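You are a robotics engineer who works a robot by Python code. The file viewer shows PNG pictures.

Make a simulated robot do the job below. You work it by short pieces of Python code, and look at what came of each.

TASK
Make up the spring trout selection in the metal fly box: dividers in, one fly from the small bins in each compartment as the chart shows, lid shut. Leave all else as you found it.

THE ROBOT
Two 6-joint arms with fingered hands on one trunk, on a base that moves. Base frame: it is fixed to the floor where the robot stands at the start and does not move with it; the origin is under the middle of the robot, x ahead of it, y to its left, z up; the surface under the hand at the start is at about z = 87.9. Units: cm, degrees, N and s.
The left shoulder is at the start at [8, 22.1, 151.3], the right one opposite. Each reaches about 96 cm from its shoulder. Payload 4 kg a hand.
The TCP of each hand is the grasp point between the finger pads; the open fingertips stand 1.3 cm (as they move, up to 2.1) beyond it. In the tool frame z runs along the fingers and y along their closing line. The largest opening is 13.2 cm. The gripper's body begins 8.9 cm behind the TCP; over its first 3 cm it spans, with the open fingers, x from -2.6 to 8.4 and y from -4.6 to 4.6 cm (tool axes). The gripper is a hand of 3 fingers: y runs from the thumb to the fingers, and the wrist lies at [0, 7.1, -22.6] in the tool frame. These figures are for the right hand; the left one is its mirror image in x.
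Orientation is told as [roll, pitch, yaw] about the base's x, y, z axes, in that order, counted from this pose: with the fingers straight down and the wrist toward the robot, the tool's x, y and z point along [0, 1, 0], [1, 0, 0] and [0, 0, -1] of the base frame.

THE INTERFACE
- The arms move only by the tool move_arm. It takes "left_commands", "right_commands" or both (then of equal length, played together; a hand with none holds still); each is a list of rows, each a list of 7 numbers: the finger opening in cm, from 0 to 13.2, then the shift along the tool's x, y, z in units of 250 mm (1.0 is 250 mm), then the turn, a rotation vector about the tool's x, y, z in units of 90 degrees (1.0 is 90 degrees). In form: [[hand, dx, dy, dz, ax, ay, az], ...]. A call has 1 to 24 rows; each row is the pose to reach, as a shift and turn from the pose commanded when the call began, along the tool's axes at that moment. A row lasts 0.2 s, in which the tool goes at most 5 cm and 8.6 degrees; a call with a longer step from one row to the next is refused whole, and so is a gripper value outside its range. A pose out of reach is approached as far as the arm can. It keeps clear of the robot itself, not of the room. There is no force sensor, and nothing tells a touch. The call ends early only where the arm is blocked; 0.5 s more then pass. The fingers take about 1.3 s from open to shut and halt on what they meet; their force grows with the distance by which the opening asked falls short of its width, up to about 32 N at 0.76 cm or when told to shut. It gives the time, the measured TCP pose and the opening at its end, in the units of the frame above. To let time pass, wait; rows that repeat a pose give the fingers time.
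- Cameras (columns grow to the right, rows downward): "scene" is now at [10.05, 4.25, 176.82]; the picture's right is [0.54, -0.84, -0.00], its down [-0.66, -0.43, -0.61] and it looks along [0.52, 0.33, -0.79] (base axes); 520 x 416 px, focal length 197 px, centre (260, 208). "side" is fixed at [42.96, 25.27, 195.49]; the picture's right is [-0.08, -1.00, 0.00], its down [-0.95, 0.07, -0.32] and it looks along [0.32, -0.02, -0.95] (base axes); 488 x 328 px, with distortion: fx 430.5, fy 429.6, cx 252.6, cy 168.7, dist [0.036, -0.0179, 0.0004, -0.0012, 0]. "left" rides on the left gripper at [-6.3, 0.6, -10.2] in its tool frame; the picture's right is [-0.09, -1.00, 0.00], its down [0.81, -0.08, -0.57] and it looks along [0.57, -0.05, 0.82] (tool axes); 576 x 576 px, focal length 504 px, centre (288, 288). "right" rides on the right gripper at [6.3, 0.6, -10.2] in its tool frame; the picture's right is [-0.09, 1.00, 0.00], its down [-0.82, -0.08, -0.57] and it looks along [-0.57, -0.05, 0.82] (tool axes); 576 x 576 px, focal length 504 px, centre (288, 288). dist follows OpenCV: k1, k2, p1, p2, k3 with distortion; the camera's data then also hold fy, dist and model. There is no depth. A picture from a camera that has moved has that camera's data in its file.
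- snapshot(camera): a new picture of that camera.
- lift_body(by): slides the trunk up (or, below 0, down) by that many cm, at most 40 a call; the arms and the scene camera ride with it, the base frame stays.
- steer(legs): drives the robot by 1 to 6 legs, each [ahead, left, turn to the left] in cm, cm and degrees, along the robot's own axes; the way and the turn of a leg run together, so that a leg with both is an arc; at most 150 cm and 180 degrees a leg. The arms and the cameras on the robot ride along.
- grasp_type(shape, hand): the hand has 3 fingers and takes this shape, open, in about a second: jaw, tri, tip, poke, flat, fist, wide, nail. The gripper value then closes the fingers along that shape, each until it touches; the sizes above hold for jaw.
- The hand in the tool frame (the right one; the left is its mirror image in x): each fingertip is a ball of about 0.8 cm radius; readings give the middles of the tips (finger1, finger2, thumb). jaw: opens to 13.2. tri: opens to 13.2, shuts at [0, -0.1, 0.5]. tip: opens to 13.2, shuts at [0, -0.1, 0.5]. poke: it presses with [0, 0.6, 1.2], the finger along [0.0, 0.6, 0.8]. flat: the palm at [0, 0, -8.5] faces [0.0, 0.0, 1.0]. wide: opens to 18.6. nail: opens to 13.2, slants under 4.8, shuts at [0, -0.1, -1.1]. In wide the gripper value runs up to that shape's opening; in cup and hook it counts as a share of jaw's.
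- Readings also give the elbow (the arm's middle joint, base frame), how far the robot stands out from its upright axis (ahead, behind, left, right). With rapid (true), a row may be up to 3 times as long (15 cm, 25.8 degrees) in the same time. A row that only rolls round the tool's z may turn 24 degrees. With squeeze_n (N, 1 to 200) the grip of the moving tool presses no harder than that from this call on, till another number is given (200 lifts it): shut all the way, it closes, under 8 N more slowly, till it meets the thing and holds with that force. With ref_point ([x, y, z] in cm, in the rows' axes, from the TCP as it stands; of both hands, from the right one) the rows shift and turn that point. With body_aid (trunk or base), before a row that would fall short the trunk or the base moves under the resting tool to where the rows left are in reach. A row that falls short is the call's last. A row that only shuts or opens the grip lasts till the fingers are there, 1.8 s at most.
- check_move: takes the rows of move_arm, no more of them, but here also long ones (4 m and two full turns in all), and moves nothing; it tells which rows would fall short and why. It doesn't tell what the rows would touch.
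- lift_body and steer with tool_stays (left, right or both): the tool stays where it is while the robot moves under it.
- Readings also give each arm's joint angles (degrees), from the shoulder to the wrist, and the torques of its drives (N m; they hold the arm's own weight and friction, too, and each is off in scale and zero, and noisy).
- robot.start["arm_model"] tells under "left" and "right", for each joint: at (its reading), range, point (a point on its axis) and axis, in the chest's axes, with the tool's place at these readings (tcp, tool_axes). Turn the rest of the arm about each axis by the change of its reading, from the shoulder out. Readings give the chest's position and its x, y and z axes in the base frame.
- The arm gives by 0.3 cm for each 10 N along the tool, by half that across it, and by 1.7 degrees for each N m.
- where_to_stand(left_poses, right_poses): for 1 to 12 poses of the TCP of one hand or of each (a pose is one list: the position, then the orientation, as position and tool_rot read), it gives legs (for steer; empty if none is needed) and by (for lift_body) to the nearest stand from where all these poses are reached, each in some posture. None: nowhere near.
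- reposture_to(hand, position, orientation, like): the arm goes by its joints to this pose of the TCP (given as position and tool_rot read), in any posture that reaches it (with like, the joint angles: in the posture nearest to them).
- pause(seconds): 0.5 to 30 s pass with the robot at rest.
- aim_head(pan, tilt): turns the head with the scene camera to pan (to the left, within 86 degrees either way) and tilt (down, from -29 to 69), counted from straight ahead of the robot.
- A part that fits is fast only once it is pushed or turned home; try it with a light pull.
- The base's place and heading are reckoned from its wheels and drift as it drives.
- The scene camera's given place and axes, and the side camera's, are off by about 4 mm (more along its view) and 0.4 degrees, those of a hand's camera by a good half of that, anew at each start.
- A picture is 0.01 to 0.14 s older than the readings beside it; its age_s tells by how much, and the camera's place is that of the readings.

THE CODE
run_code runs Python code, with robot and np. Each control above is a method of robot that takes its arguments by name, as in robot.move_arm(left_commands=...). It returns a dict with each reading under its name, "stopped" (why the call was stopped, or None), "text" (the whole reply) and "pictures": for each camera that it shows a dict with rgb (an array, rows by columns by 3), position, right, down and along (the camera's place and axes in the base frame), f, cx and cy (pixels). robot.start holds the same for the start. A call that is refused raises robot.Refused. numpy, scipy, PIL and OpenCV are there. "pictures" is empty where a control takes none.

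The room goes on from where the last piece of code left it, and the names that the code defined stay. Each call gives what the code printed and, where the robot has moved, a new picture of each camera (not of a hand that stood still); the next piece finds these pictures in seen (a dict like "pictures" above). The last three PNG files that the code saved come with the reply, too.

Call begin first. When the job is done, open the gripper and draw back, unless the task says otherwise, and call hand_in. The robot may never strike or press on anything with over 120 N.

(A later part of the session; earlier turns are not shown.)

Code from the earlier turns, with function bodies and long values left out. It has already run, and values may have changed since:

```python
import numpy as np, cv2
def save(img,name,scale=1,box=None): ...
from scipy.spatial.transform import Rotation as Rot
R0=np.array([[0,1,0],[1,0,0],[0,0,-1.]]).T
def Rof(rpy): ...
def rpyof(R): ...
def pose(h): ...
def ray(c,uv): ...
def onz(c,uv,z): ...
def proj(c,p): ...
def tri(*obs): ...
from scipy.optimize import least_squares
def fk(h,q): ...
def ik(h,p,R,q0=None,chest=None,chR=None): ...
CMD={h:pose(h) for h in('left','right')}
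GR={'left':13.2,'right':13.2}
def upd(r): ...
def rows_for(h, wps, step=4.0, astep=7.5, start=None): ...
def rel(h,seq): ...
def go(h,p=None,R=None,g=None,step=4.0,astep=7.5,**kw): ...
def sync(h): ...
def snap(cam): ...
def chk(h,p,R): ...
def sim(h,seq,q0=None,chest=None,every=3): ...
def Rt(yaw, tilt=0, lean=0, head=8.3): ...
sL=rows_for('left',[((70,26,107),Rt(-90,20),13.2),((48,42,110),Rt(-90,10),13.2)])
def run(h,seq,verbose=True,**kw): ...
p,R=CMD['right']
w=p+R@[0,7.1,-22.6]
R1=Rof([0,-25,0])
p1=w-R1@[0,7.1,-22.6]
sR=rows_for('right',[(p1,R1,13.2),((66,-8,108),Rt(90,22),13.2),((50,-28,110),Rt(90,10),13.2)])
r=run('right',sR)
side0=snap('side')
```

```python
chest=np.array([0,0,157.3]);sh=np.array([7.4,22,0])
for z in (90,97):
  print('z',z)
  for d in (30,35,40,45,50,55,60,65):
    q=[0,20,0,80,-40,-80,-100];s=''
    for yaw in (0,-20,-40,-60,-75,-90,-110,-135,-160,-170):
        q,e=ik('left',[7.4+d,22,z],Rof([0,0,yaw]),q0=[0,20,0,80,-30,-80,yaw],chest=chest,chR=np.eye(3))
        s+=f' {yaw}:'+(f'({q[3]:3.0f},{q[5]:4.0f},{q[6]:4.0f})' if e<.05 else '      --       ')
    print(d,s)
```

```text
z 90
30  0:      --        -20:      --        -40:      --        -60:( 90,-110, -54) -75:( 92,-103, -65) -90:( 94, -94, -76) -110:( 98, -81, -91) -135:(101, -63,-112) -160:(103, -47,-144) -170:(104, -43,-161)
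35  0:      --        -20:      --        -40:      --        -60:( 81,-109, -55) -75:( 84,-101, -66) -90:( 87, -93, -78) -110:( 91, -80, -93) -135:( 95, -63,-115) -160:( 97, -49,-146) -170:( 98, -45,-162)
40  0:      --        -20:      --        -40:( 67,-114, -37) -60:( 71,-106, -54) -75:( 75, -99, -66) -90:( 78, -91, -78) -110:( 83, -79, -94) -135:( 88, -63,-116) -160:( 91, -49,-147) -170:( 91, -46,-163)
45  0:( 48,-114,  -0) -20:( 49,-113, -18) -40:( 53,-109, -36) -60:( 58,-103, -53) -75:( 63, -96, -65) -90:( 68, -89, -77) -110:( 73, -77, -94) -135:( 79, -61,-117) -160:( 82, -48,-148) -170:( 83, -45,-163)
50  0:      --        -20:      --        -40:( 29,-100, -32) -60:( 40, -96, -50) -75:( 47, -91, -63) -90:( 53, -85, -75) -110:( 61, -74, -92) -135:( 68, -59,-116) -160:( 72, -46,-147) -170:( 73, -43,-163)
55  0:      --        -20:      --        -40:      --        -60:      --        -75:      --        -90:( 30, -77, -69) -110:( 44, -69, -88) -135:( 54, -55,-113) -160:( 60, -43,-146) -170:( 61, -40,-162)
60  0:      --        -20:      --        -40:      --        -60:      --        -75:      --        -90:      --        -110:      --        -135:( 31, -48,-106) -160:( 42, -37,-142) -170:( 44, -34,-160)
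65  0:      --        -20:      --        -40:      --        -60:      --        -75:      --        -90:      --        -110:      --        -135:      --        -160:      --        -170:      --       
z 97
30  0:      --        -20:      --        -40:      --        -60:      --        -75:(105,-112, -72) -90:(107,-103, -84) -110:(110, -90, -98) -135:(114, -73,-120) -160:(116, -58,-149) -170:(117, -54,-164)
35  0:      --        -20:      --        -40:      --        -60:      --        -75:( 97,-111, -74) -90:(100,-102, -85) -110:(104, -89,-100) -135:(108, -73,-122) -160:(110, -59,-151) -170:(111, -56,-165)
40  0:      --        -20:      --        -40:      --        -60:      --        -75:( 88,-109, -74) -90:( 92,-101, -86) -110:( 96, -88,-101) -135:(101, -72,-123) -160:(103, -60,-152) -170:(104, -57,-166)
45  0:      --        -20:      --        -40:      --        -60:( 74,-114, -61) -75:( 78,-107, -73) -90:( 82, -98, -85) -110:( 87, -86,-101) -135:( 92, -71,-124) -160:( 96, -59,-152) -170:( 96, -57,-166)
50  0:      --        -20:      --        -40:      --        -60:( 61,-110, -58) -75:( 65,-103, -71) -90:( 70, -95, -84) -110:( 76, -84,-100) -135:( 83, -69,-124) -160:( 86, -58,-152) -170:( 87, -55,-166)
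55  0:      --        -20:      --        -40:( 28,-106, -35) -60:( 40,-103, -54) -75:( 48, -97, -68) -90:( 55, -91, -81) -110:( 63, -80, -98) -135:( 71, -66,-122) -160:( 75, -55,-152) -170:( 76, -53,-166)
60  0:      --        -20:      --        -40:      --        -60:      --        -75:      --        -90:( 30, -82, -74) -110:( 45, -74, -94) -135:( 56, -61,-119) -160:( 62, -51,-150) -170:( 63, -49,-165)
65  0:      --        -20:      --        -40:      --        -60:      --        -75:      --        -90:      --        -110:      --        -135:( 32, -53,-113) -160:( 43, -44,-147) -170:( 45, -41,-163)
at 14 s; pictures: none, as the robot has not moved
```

```python
sc=seen['scene']
print('foot R',onz(sc,(338,322),0),'base front',onz(sc,(255,331),25))
r=upd(robot.steer(legs=[[16.9,36.8,8.5]]));print(r['text'])
sync('left');sync('right')
```

```text
foot R [ 65.38 -35.13   0.  ] base front [21.83 16.16 25.  ]
clock: 16.7
left_position: [54.66, 86.4, 110.42]
left_tool_rot: [10.1, 0.0, -72.8]
left_grip_width: 13.17
left_shape: jaw
left_fingertips: [[-1.23, 7.31, 0.57], [1.2, 7.49, 0.49], [0.01, -7.52, 0.39]]
left_joint angles: [18.4, 4.3, 0.0, 113.4, -37.8, -97.5, -108.6]
left_joint torques: [-0.43, 10.14, 1.02, 7.84, -0.3, 0.45, 0.12]
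left_elbow: [24.28, 64.2, 120.19]
right_position: [67.4, 17.52, 109.98]
right_tool_rot: [-10.4, 0.1, 107.1]
right_grip_width: 13.19
right_shape: jaw
right_fingertips: [[1.19, 7.4, 0.48], [-1.21, 7.4, 0.5], [-0.03, -7.51, 0.35]]
right_joint angles: [-0.5, 0.8, 0.0, 116.8, -38.9, -98.6, -106.6]
right_joint torques: [-2.55, 9.54, 0.78, 8.08, -0.04, 0.71, 0.34]
right_elbow: [29.72, 18.48, 119.77]
trunk travel left (down, up): [-82.5, 1.5]
robot x, y, heading: [13.89, 38.01, 9.1]
stands out: [51.9, 29.0, 50.4, 37.1]
chest position: [14.18, 37.65, 157.26]
chest axes: [[0.9877, 0.1562, -0.001], [-0.1562, 0.9877, 0.0018], [0.0013, -0.0016, 1.0]]
head pan, tilt: [32.8, 51.9]
at 17 s; pictures: scene, right, left, side
```

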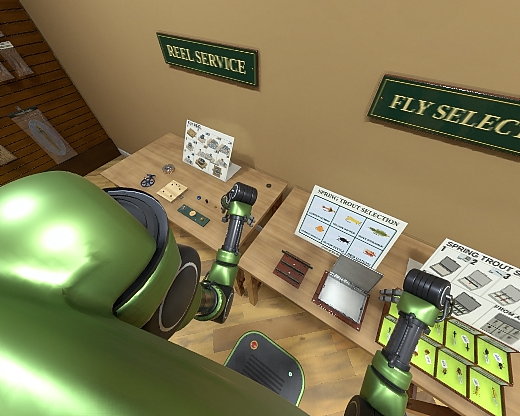

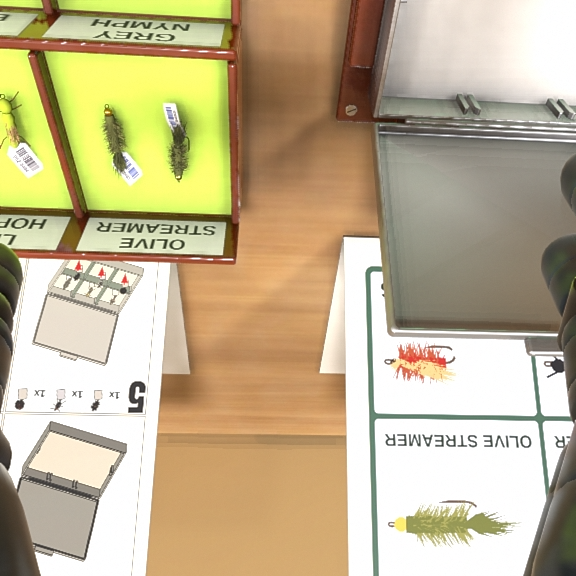

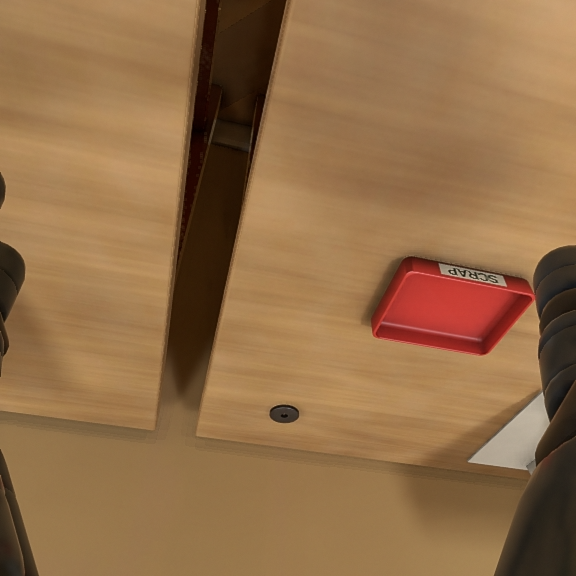

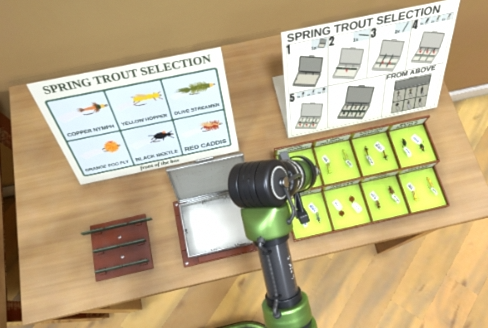

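```python
r=upd(robot.steer(legs=[[4.0,-3.0,0]]));print(r['robot x, y, heading'],r['stopped'])
sync('left');sync('right')
HEAD=8.3
def T(u,v,z):
    a=np.radians(HEAD);return np.array([u*np.cos(a)-v*np.sin(a),u*np.sin(a)+v*np.cos(a),z])
def U(p):
    a=np.radians(HEAD);return np.array([p[0]*np.cos(a)+p[1]*np.sin(a),-p[0]*np.sin(a)+p[1]*np.cos(a),p[2]])
print(U(pose('right')[0]),U(r['chest position']))
def flip(c): return c['rgb'][::-1,::-1]
s=rows_for('right',[(T(74,-20,113),Rt(90,22),13.2)]);sim('right',s)
r=run('right',s)
c=snap('right');save(flip(c),'a.png',2.2)
```

```text
[18.63, 35.69, 9.1] None
[ 73.24   4.93 110.13] [ 23.47  32.58 157.14]
0 [ 72.38  11.94 110.54] [   5.    1.    0.  117.  -37.  -96. -109.] 0.0
3 [ 74.25   1.42 111.77] [  21.    3.    0.  116.  -30.  -87. -115.] 0.0
6 [ 76.11  -9.11 113.  ] [  35.    9.    0.  110.  -22.  -79. -120.] 0.0
right pos [ 76.34  -9.17 112.79] rot [-21.6, -0.2, 98.4] grip 13.19 err [ 0.23 -0.06 -0.21] 0.46 q [  36.    9.    0.  110.  -22.  -79. -120.] t 20.5
at 21 s; pictures: scene, right, left, side, a.png
```

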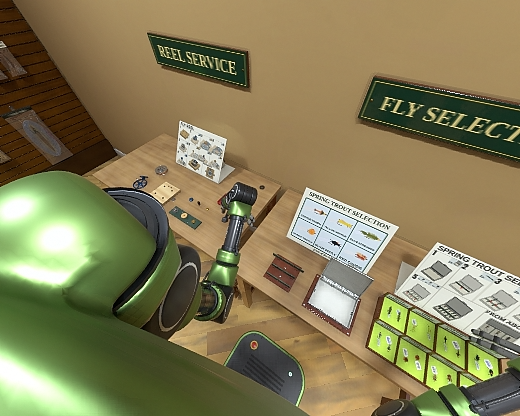

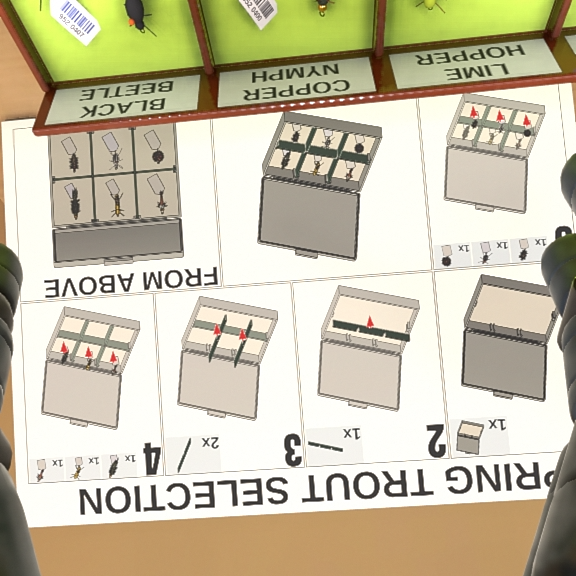

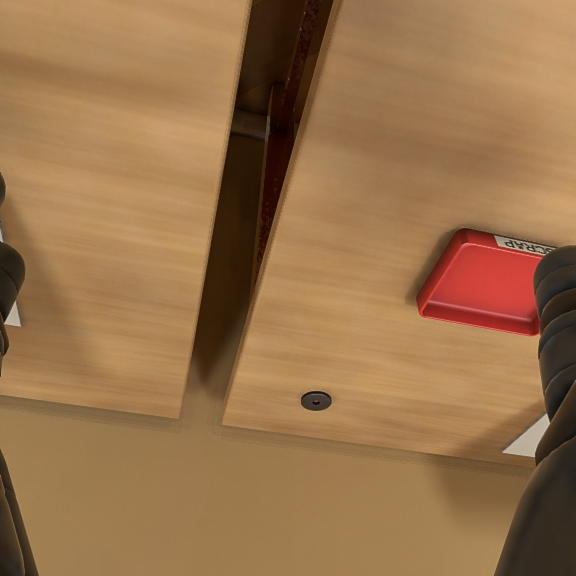

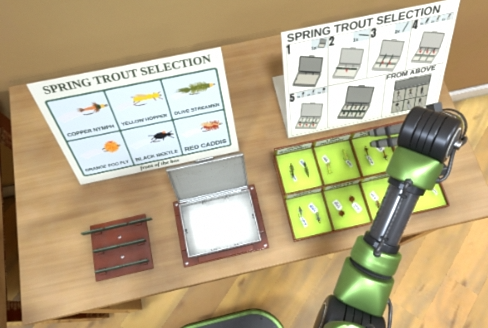

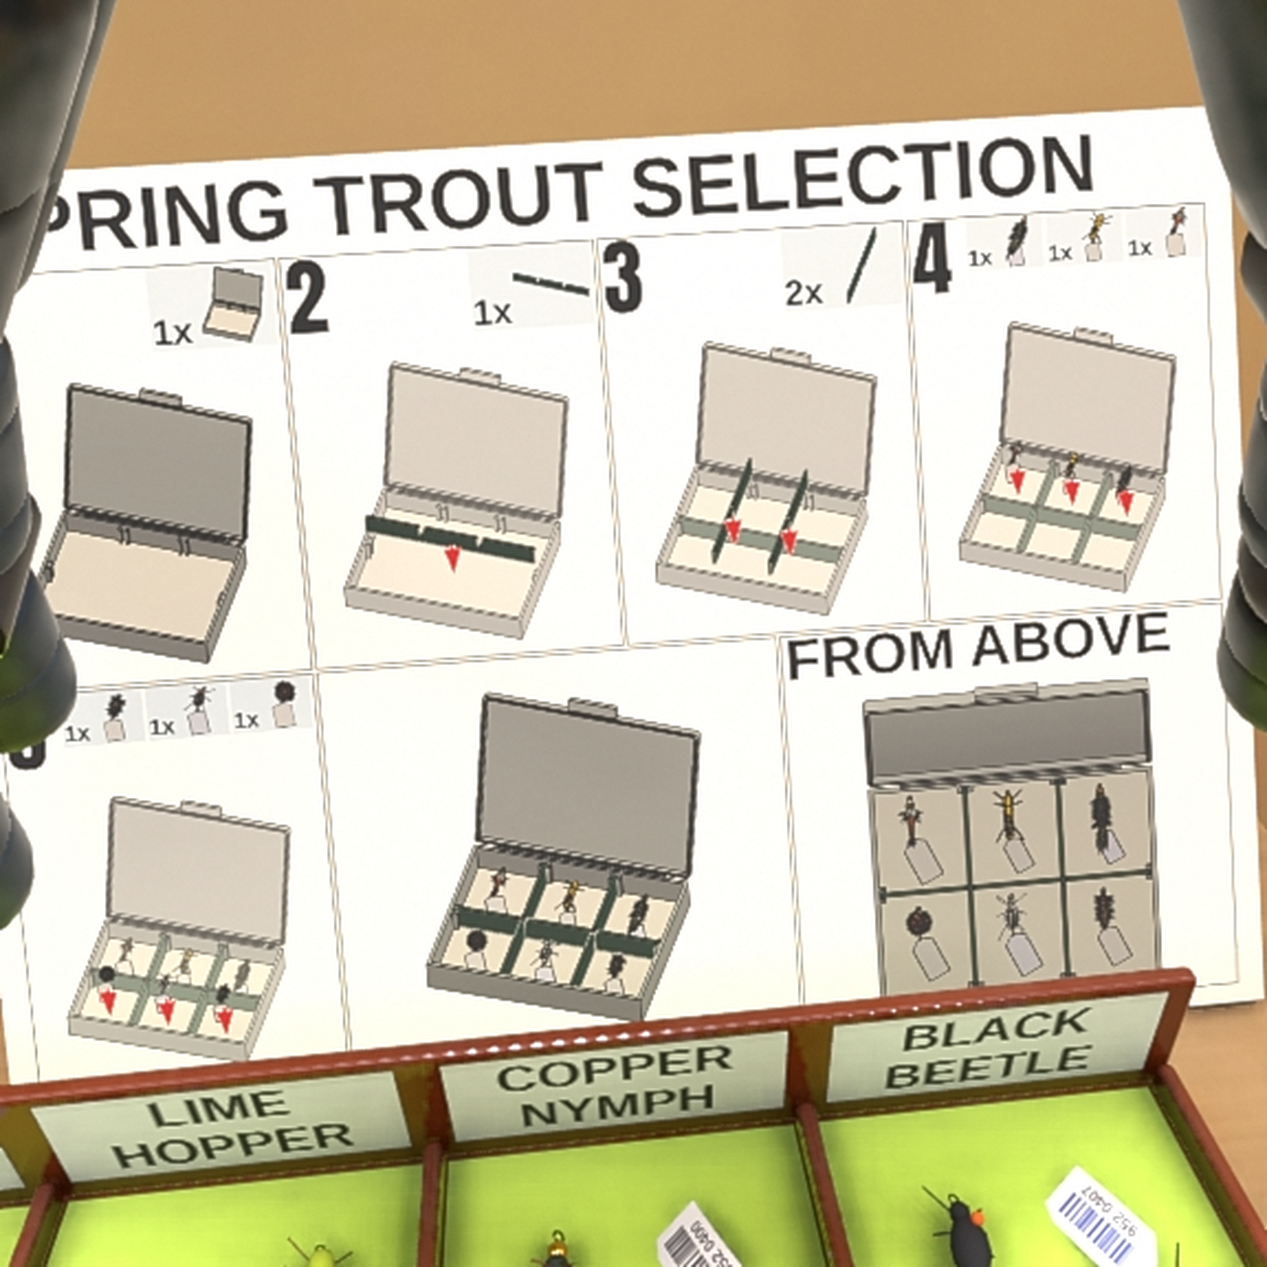

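```python
V={}
s=rows_for('right',[(T(62,0,108),Rt(95,5),13.2),(T(60,21,101),Rt(100,0),13.2)]);sim('right',s)
r=run('right',s)
V['b1']=c=snap('right');save(flip(c),'a.png',2)
```

```text
0 [ 73.65  -6.1  112.17] [  32.    5.    0.  114.  -25.  -82. -120.] 0.0
3 [ 66.27   2.93 109.67] [  19.   -7.    0.  124.  -33.  -91. -116.] 0.0
6 [ 60.52  12.37 106.83] [   0.  -14.    0.  126.  -41. -100. -106.] 0.0
9 [ 58.01  22.61 103.33] [ -20.  -12.    0.  119.  -42. -109.  -90.] 0.0
11 [ 56.34  29.44 101.  ] [ -32.   -8.    0.  111.  -41. -114.  -81.] 0.0
right pos [ 56.6   29.68 100.97] rot [0.0, 0.0, 108.3] grip 13.19 err [ 0.26  0.24 -0.03] 0.0 q [ -32.   -9.    0.  112.  -41. -115.  -81.] t 24.4
at 24 s; pictures: scene, right, side, a.png
```

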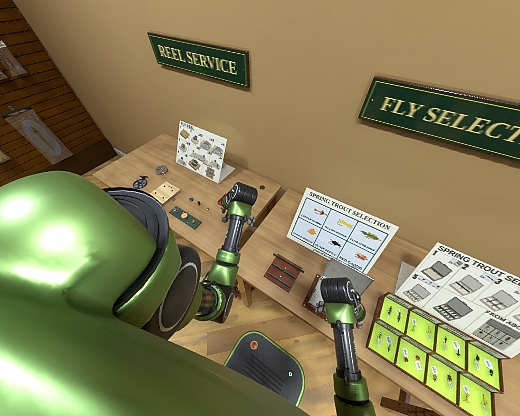

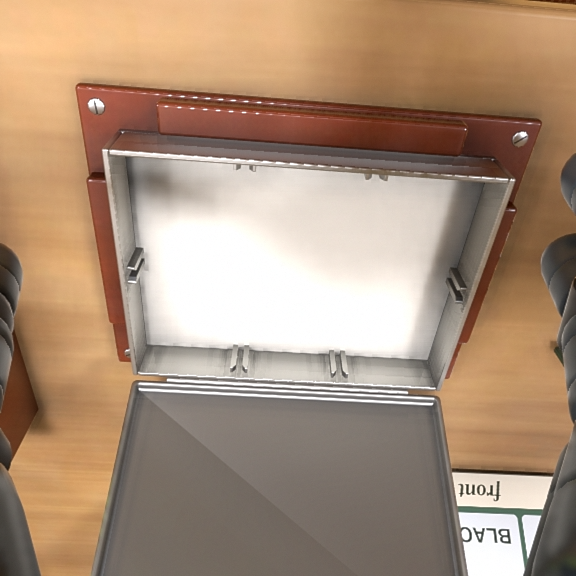

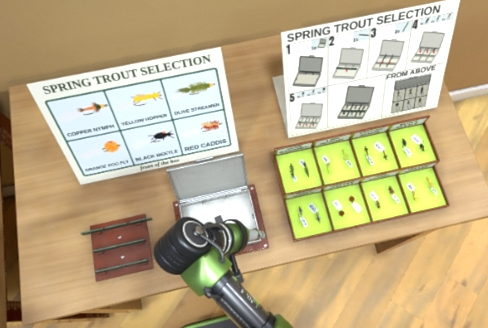

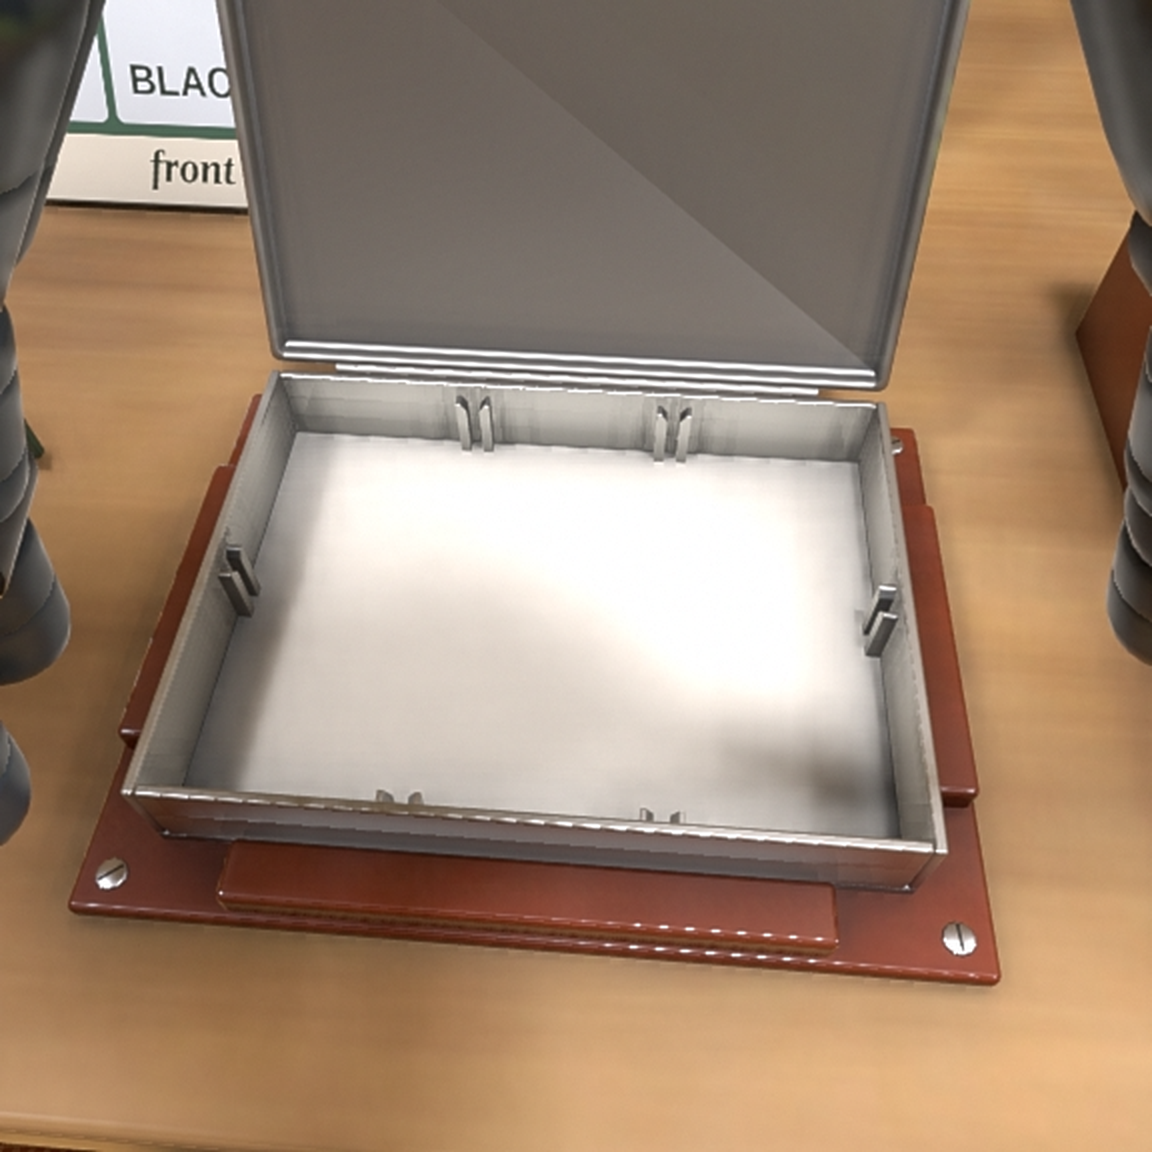

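```python
def view(name,p,R,h='right'):
    s=rows_for(h,[(p,R,GR[h])])
    q=None;bad=False
    for a,b,g in s[1::2]+s[-1:]:
        q,e=ik(h,a,b,q)
        if e>.1: print('IK',a,q.round(),e);bad=True
    if bad: return
    r=run(h,s); robot.pause(seconds=0.5)
    V[name]=snap(h); return V[name]
view('b2',T(62,14,102),Rt(135,0))
view('b3',T(68,11,102),Rt(170,0))
save(flip(V['b2']),'a.png',2);save(flip(V['b3']),'b.png',2)
```

```text
right pos [ 59.33  22.84 101.93] rot [-0.2, 0.1, 143.3] grip 13.19 err [ 0.    0.04 -0.07] 0.22 q [ -18.  -17.    0.  121.  -35.  -84. -119.] t 26.4
right pos [ 65.82  20.83 102.05] rot [0.1, 0.2, 178.4] grip 13.19 err [0.12 0.13 0.05] 0.24 q [  -3.  -13.    0.  117.   -9.  -65. -166.] t 28.4
at 29 s; pictures: scene, right, side, a.png, b.png
```

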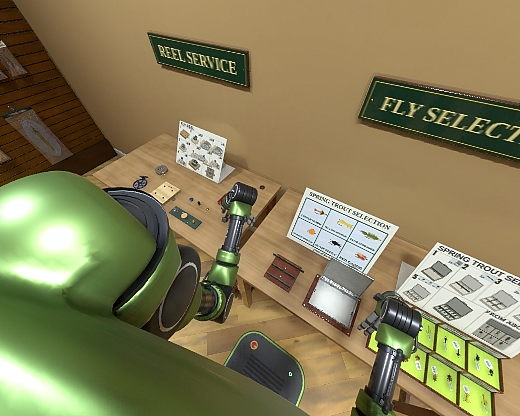

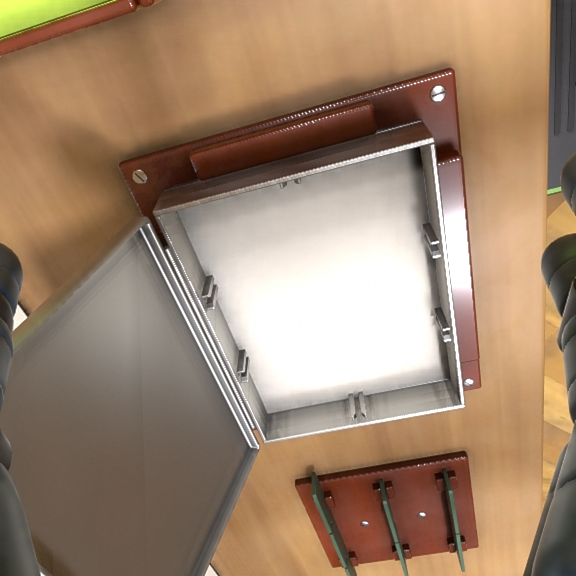

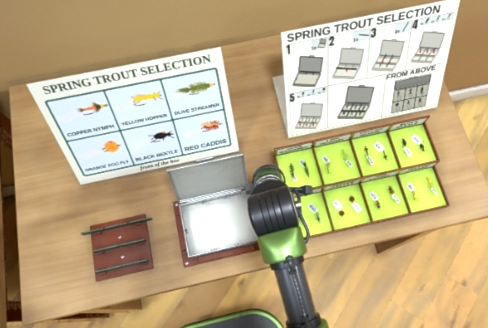

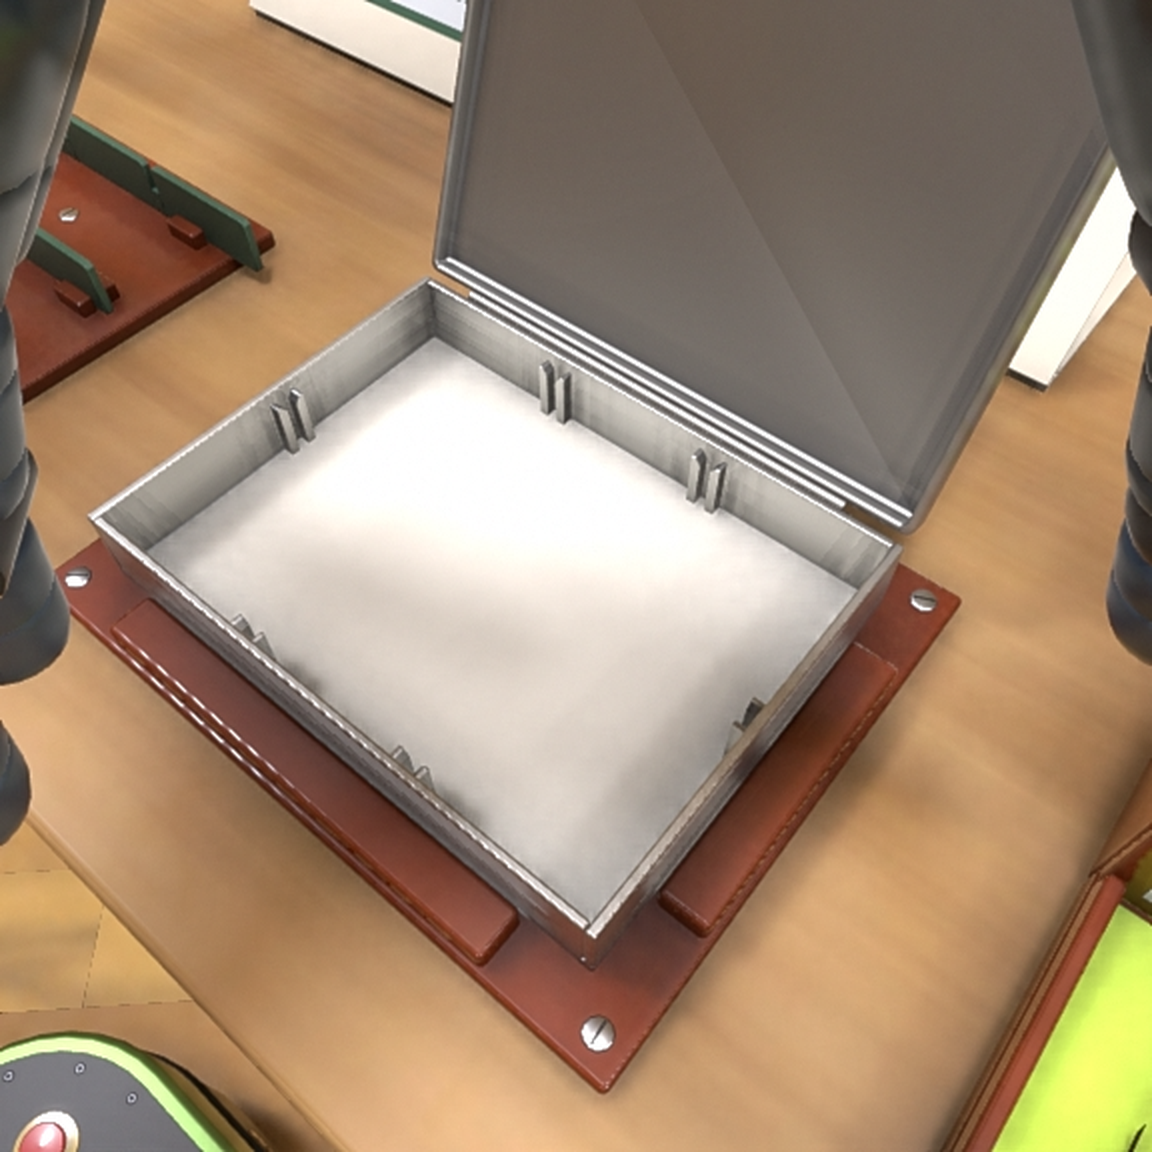

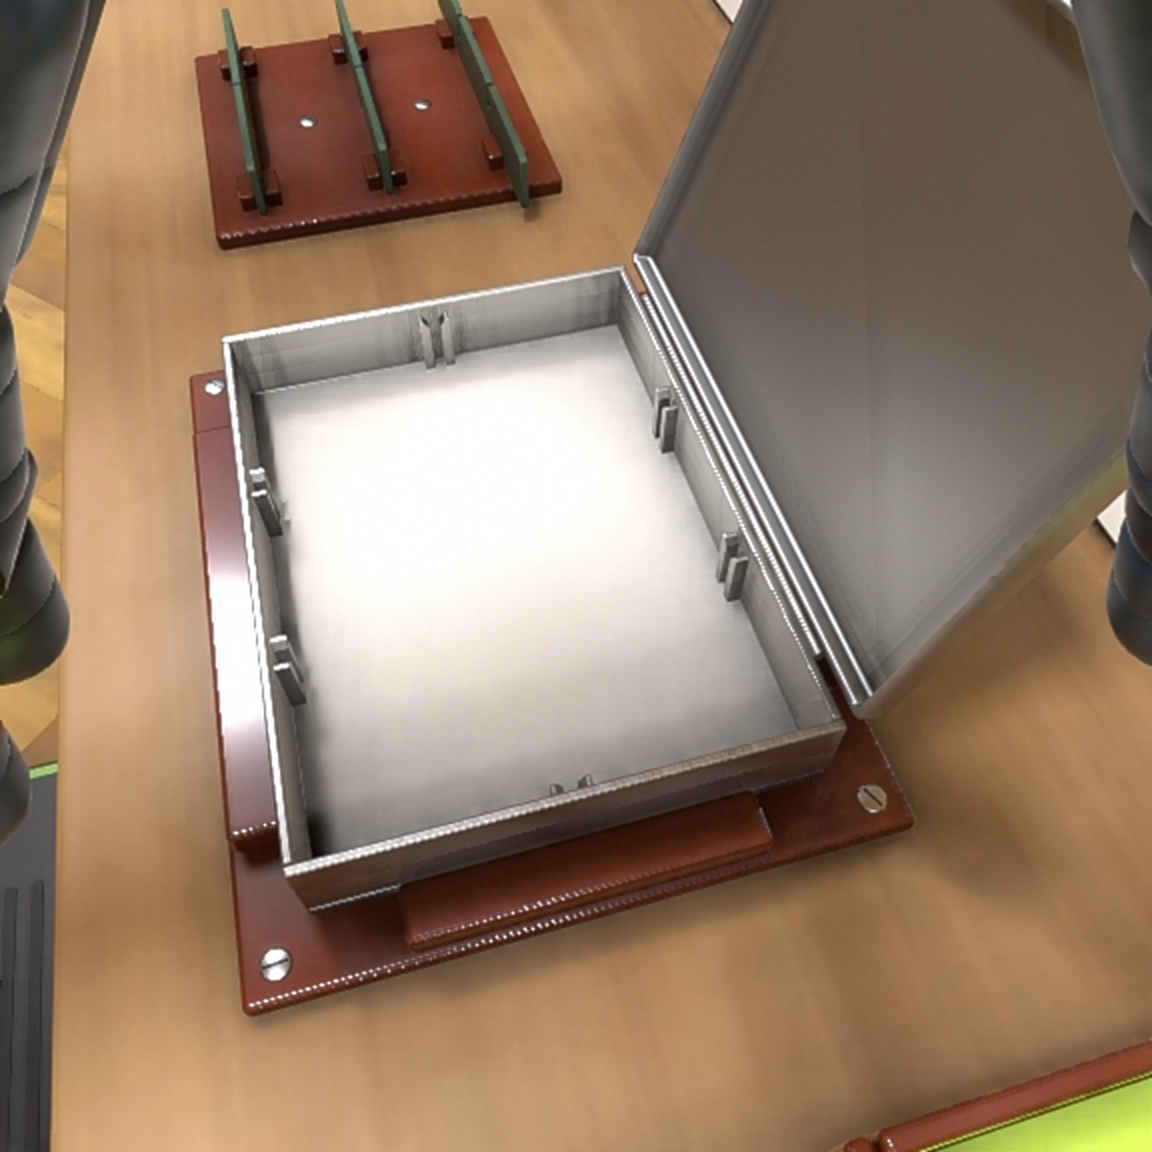

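```python
view('b4',T(69,19,97),Rt(178,0))
view('r1',T(69,36,99),Rt(180,0))
view('r2',T(62,41,99),Rt(130,0))
save(flip(V['b4']),'a.png',2);save(flip(V['r1']),'b.png',2);save(flip(V['r2']),'c.png',2)
```

```text
right pos [65.54 28.98 96.79] rot [0.0, -0.2, -173.7] grip 13.19 err [ 0.01  0.22 -0.21] 0.2 q [ -16.  -10.    0.  106.  -14.  -58. -158.] t 30.1
right pos [63.16 45.75 98.81] rot [0.2, 0.1, -171.6] grip 13.19 err [ 0.08  0.17 -0.19] 0.24 q [ -40.    2.    0.   97.  -27.  -68. -137.] t 32.1
right pos [55.58 49.54 98.91] rot [-0.2, 0.0, 138.3] grip 13.19 err [ 0.15  0.02 -0.09] 0.2 q [ -54.    9.    0.   88.  -40. -105.  -84.] t 35.1
at 36 s; pictures: scene, right, side, a.png, b.png, c.png
```

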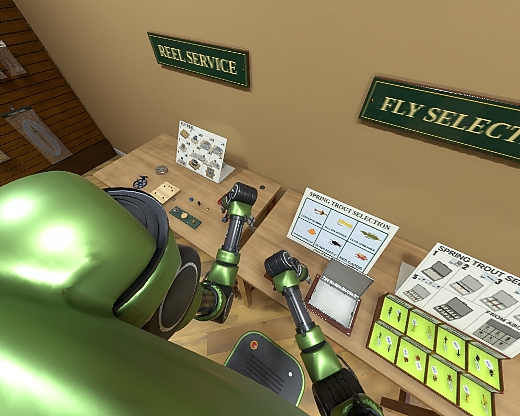

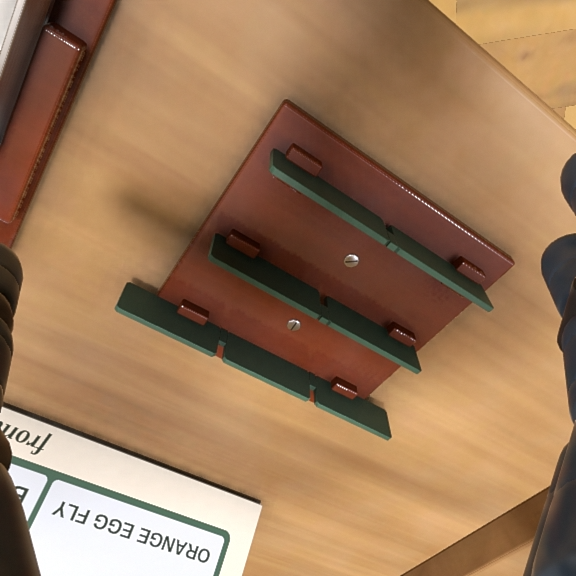

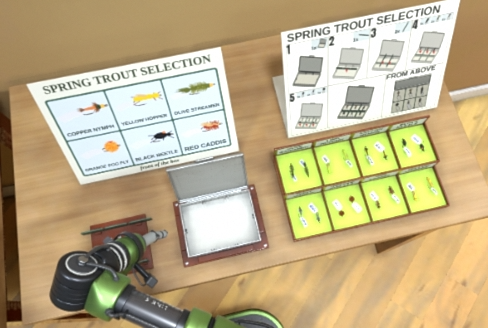

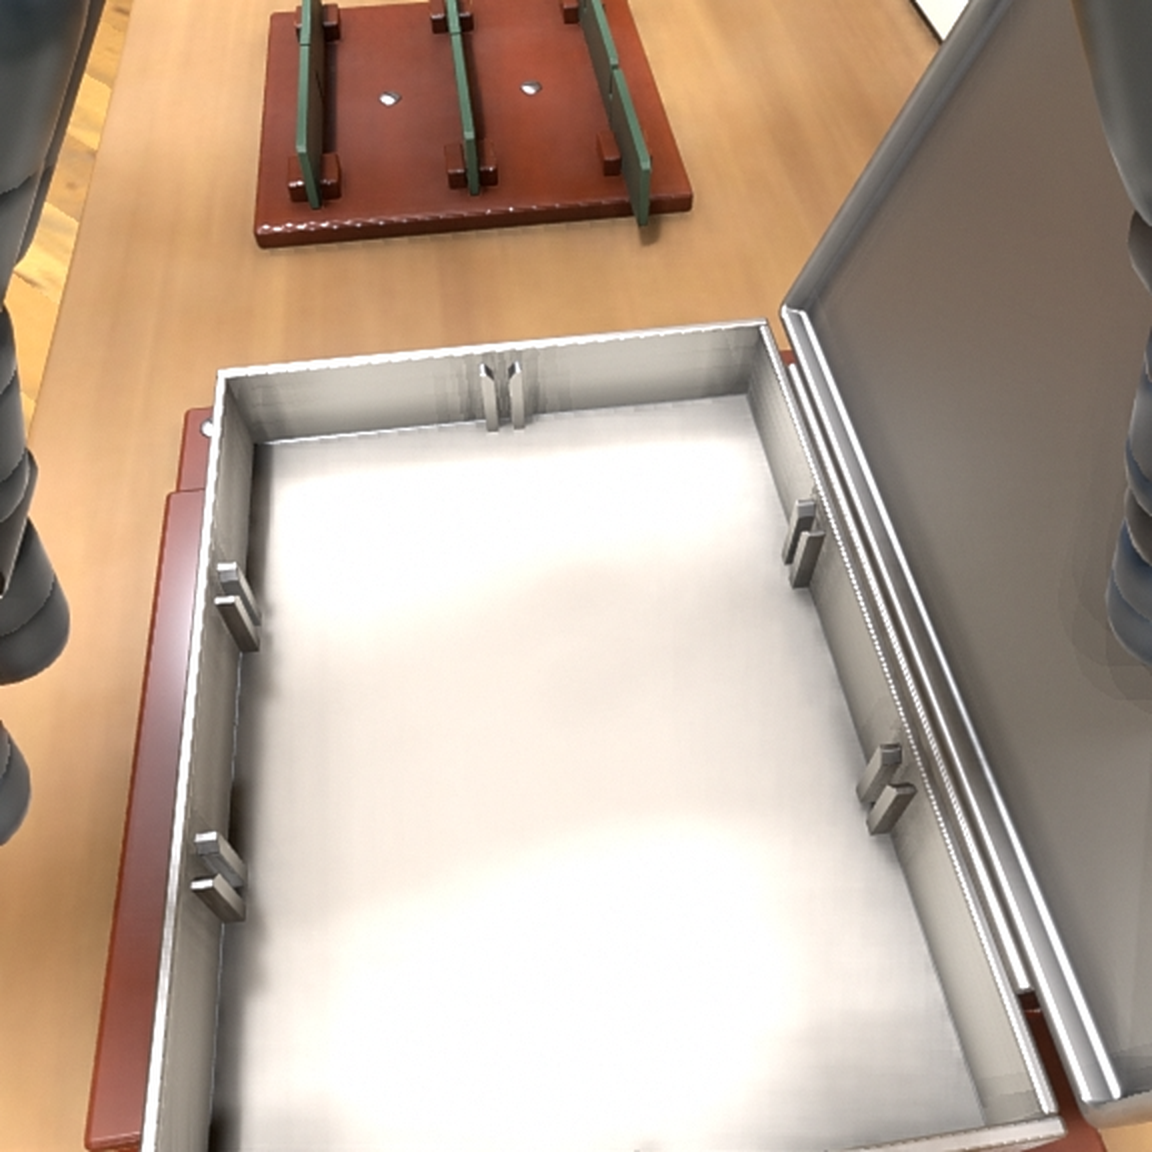

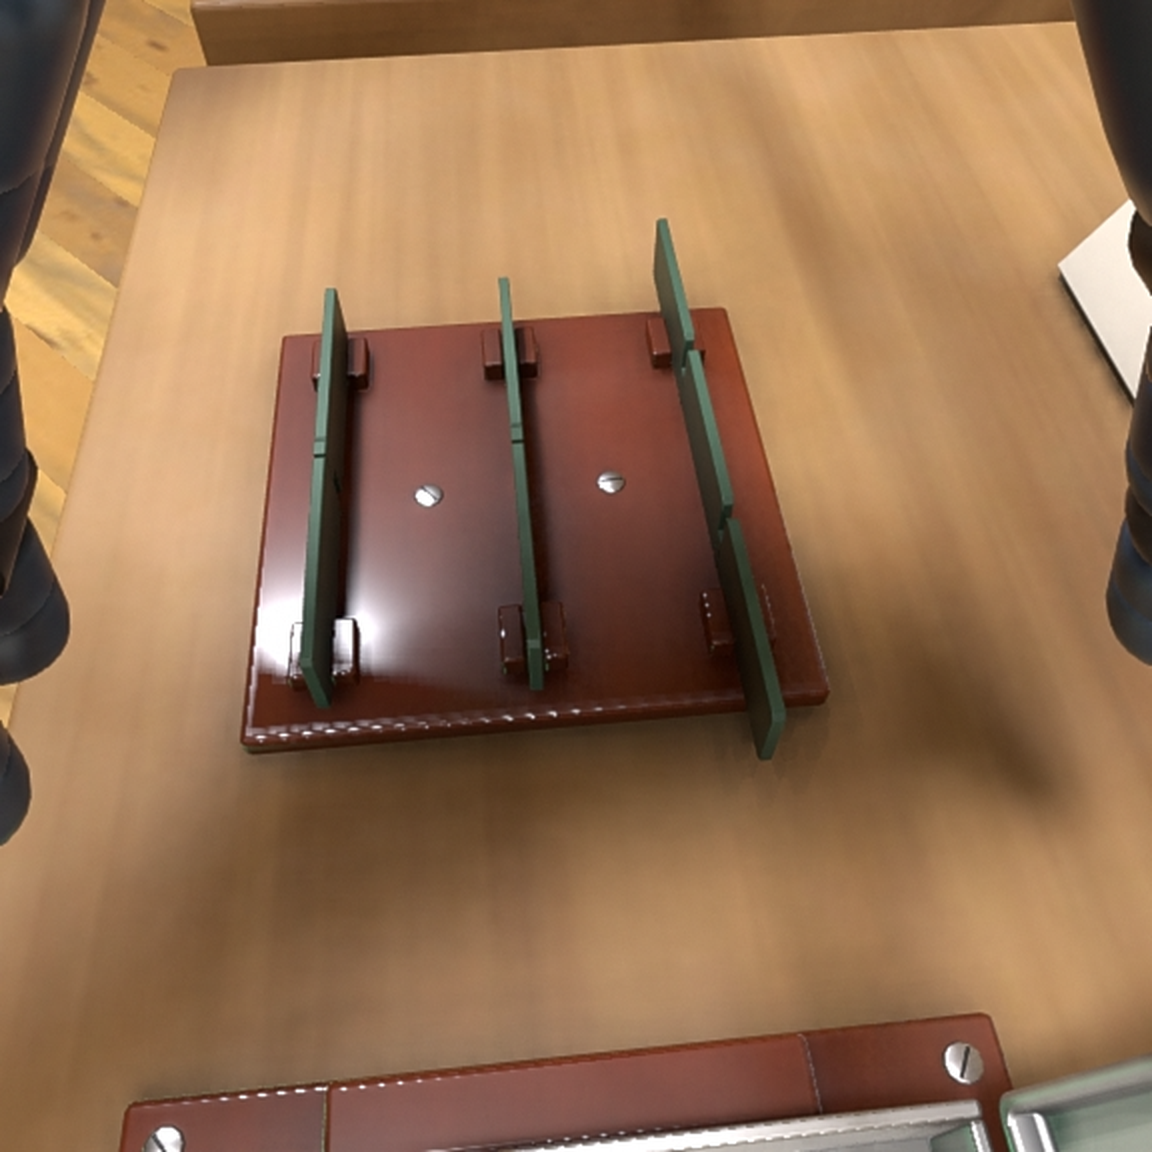

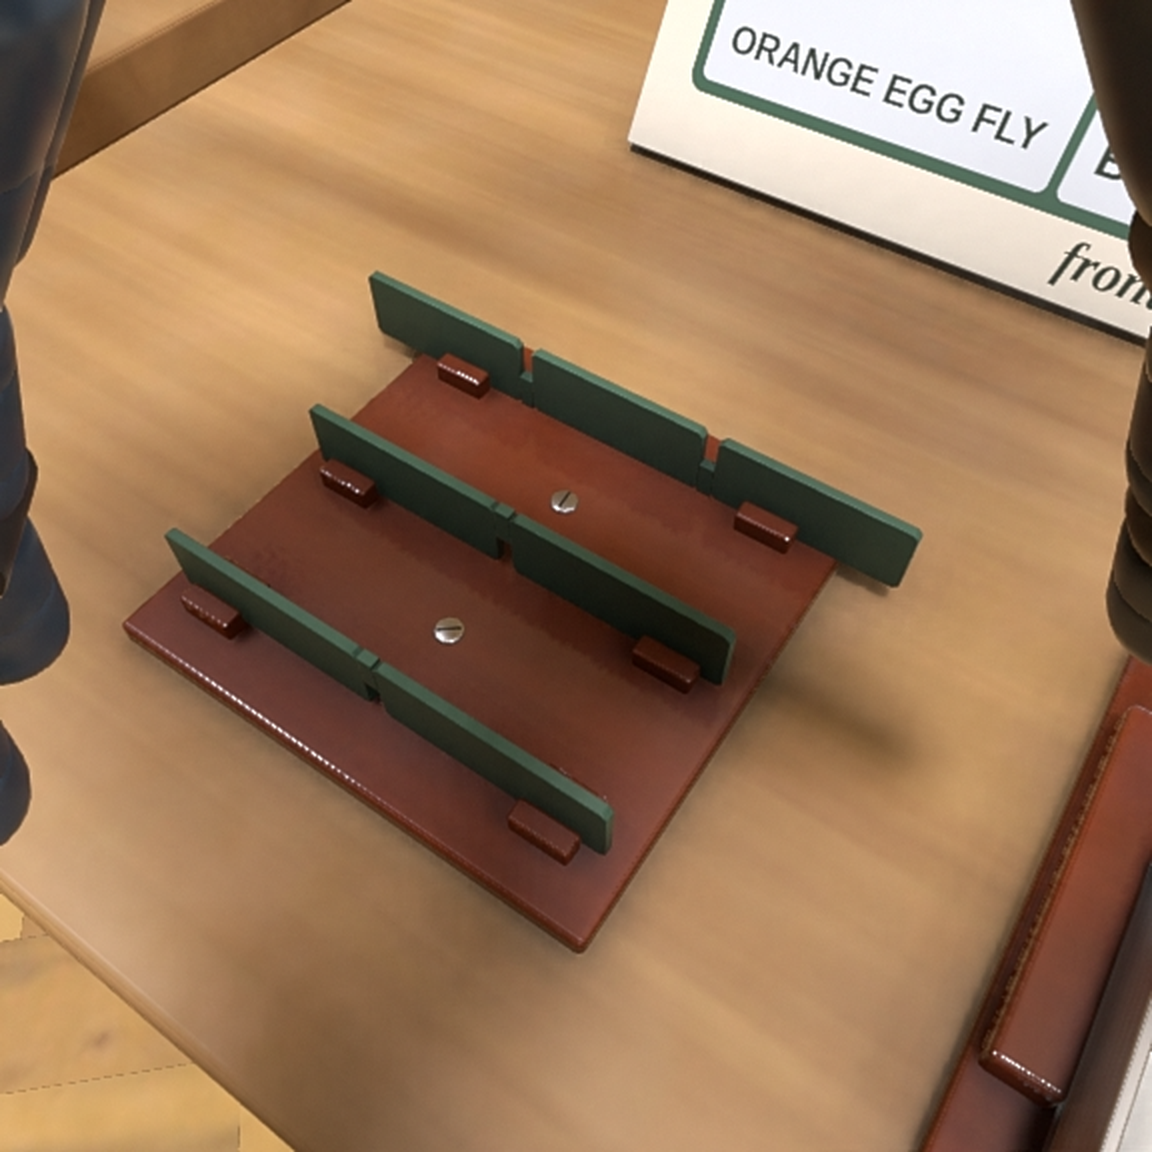

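```python
def F(X,Y,s=2): return np.array([576-X/s,576-Y/s])
OBS={
'b1':dict(sFL=(111,873),sFR=(959,938),cFL=(122,793),cFR=(947,853),cBL=(276,373),cBR=(886,404),fBL=(297,432)),
'b2':dict(sFL=(77,577),sFR=(597,1033),sBR=(923,600),rB=(68,214),cFL=(88,517),cFR=(594,938),cBL=(430,279),cBR=(902,547),fBL=(436,336),LRt=(250,224)),
'b3':dict(sFL=(213,387),sFR=(275,964),sBR=(871,798),rF=(308,122),rB=(423,104),cFL=(222,339),cFR=(285,875),cBL=(624,267),cBR=(845,729),fBL=(617,324),fFL=(254,393),LRt=(523,152)),
'b4':dict(rF=(390,98),rB=(531,88),cFL=(218,371),cBL=(767,320),fBL=(748,394),fFL=(256,443),LRt=(646,160),LRb=(642,223),MRt=(469,135),FRt=(302,143)),
'r1':dict(rF=(429,495),rB=(611,482),sFL=(163,1143),LLt=(662,220),LRt=(778,708),LRb=(764,757),MLt=(504,279),MRt=(535,643),FLt=(331,290),FRt=(308,658)),
'r2':dict(rF=(448,630),rB=(564,501),LLt=(375,273),LRt=(919,531),LRb=(898,586),MLt=(315,406),MRt=(733,635),FLt=(171,531),FRt=(609,811))}
def corr(c,x):
    M=np.array([c['right'],c['down'],c['along']]).T
    u,_,vt=np.linalg.svd(M);M=u@vt
    M2=M@Rot.from_rotvec(x[3:6],degrees=True).as_matrix()
    d=dict(c);d['position']=c['position']+M@x[:3];d['right'],d['down'],d['along']=M2.T
    return d
def bundle(OBS,perview=0.03,calib=True):
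    names=sorted({n for o in OBS.values() for n in o});vs=list(OBS)
    X0=np.array([tri(*[(V[v],F(*OBS[v][n])) for v in vs if n in OBS[v]])[0] for n in names])
    def f(x):
        he=x[:6];pv=x[6:6+6*len(vs)].reshape(-1,6);X=x[6+6*len(vs):].reshape(-1,3);res=[he[:3]/(.2 if calib else 1e-4),he[3:]/(.25 if calib else 1e-4),(pv[:,:3]/perview).ravel(),(pv[:,3:]/.07).ravel()]
        for i,v in enumerate(vs):
            c=corr(V[v],he+pv[i])
            for n,uv in OBS[v].items(): res.append((proj(c,X[names.index(n)])-F(*uv))/0.7)
        return np.concatenate(res)
    s=least_squares(f,np.r_[np.zeros(6+6*len(vs)),X0.ravel()])
    cov=np.linalg.inv(s.jac.T@s.jac)
    print('cost',s.cost,'he',s.x[:6],'sd',np.sqrt(np.diag(cov))[:6]);print(s.x[6:6+6*len(vs)].reshape(-1,6))
    X=dict(zip(names,s.x[6+6*len(vs):].reshape(-1,3)))
    return s.x[:6],X
HE,X=bundle(OBS)
for n,p in X.items(): print(n,U(p))
```

```text
cost 43.72360518374147 he [ 0.22 -0.06 -0.06 -0.24  0.24  0.1 ] sd [0.06 0.13 0.17 0.12 0.13 0.11]
[[-0.    0.01 -0.02 -0.06 -0.    0.  ]
 [-0.01 -0.04 -0.02  0.08 -0.01 -0.  ]
 [-0.    0.05  0.04 -0.05  0.02 -0.02]
 [-0.02 -0.02  0.01  0.03 -0.06  0.02]
 [ 0.02 -0.02 -0.03  0.    0.03  0.05]
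 [ 0.02  0.02  0.03 -0.02  0.04 -0.04]]
FLt [63.5  53.74 90.24]
FRt [63.61 41.27 90.31]
LLt [73.48 56.08 90.28]
LRb [73.53 39.01 88.21]
LRt [73.59 39.11 90.29]
MLt [68.51 53.8  90.22]
MRt [68.58 41.28 90.21]
cBL [75.34 31.62 90.41]
cBR [75.44 13.67 90.36]
cFL [61.93 31.6  90.46]
cFR [62.05 13.62 90.37]
fBL [75.14 31.48 88.09]
fFL [62.4  30.88 88.65]
rB [71.01 47.61 88.09]
rF [66.02 47.6  88.05]
sBR [76.4  12.74 87.65]
sFL [60.96 32.53 87.79]
sFR [61.09 12.67 87.65]
at 36 s; pictures: none, as the robot has not moved
```

```python
HEAD=8.63
def Rt(yaw,tilt=0,lean=0,head=None):
    head=HEAD if head is None else head
    Rz=lambda a:Rot.from_euler('z',a,degrees=True).as_matrix()
    return Rz(head)@Rot.from_euler('x',lean,degrees=True).as_matrix()@Rot.from_euler('y',-tilt,degrees=True).as_matrix()@Rz(yaw)@R0
for n,p in X.items(): print(n,U(p))
def C(c): return corr(c,HE)
def ortho(c,z,u0,u1,v0,v1,s=50,grid=True):
    # image up = +u, left = +v
    H=int((u1-u0)*s);W=int((v1-v0)*s)
    uu=u1-(np.arange(H)+.5)/s;vv=v1-(np.arange(W)+.5)/s
    UU,VV=np.meshgrid(uu,vv,indexing='ij');a=np.radians(HEAD)
    Pw=np.stack([UU*np.cos(a)-VV*np.sin(a),UU*np.sin(a)+VV*np.cos(a),np.full_like(UU,z)],-1)-c['position']
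    zz=Pw@c['along'];mx=c['cx']+c['f']*(Pw@c['right'])/zz-.5;my=c['cy']+c['f']*(Pw@c['down'])/zz-.5
    im=cv2.remap(np.ascontiguousarray(c['rgb']),mx.astype('f4'),my.astype('f4'),cv2.INTER_CUBIC)
    if grid:
        o=im.copy()
        for u in range(int(np.ceil(u0)),int(u1)+1):
            y=int(round((u1-u)*s));cv2.line(o,(0,y),(W,y),(0,120,255),1);cv2.putText(im,str(u),(2,y-2),0,.45,(255,0,0),1,cv2.LINE_AA);cv2.putText(o,str(u),(2,y-2),0,.45,(255,0,0),1,cv2.LINE_AA)
        for v in range(int(np.ceil(v0)),int(v1)+1):
            x=int(round((v1-v)*s));cv2.line(o,(x,0),(x,H),(0,120,255),1);cv2.putText(im,str(v),(x+2,12),0,.45,(255,0,0),1,cv2.LINE_AA);cv2.putText(o,str(v),(x+2,12),0,.45,(255,0,0),1,cv2.LINE_AA)
        im=cv2.addWeighted(im,.65,o,.35,0)
    return im
save(ortho(C(V['b1']),90.4,61,77,12,33,60),'a.png');save(ortho(C(V['b4']),90.4,61,77,12,33,60),'b.png');save(ortho(C(V['r1']),90.25,62,76,37,57,60),'c.png')
```

```text
FLt [63.81 53.38 90.24]
FRt [63.85 40.9  90.31]
LLt [73.8  55.65 90.28]
LRb [73.76 38.59 88.21]
LRt [73.82 38.68 90.29]
MLt [68.82 53.4  90.22]
MRt [68.82 40.88 90.21]
cBL [75.52 31.19 90.41]
cBR [75.52 13.24 90.36]
cFL [62.11 31.24 90.46]
cFR [62.13 13.26 90.37]
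fBL [75.32 31.05 88.09]
fFL [62.57 30.52 88.65]
rB [71.28 47.2  88.09]
rF [66.29 47.22 88.05]
sBR [76.47 12.3  87.65]
sFL [61.14 32.18 87.79]
sFR [61.16 12.32 87.65]
at 36 s; pictures: a.png, b.png, c.png
```

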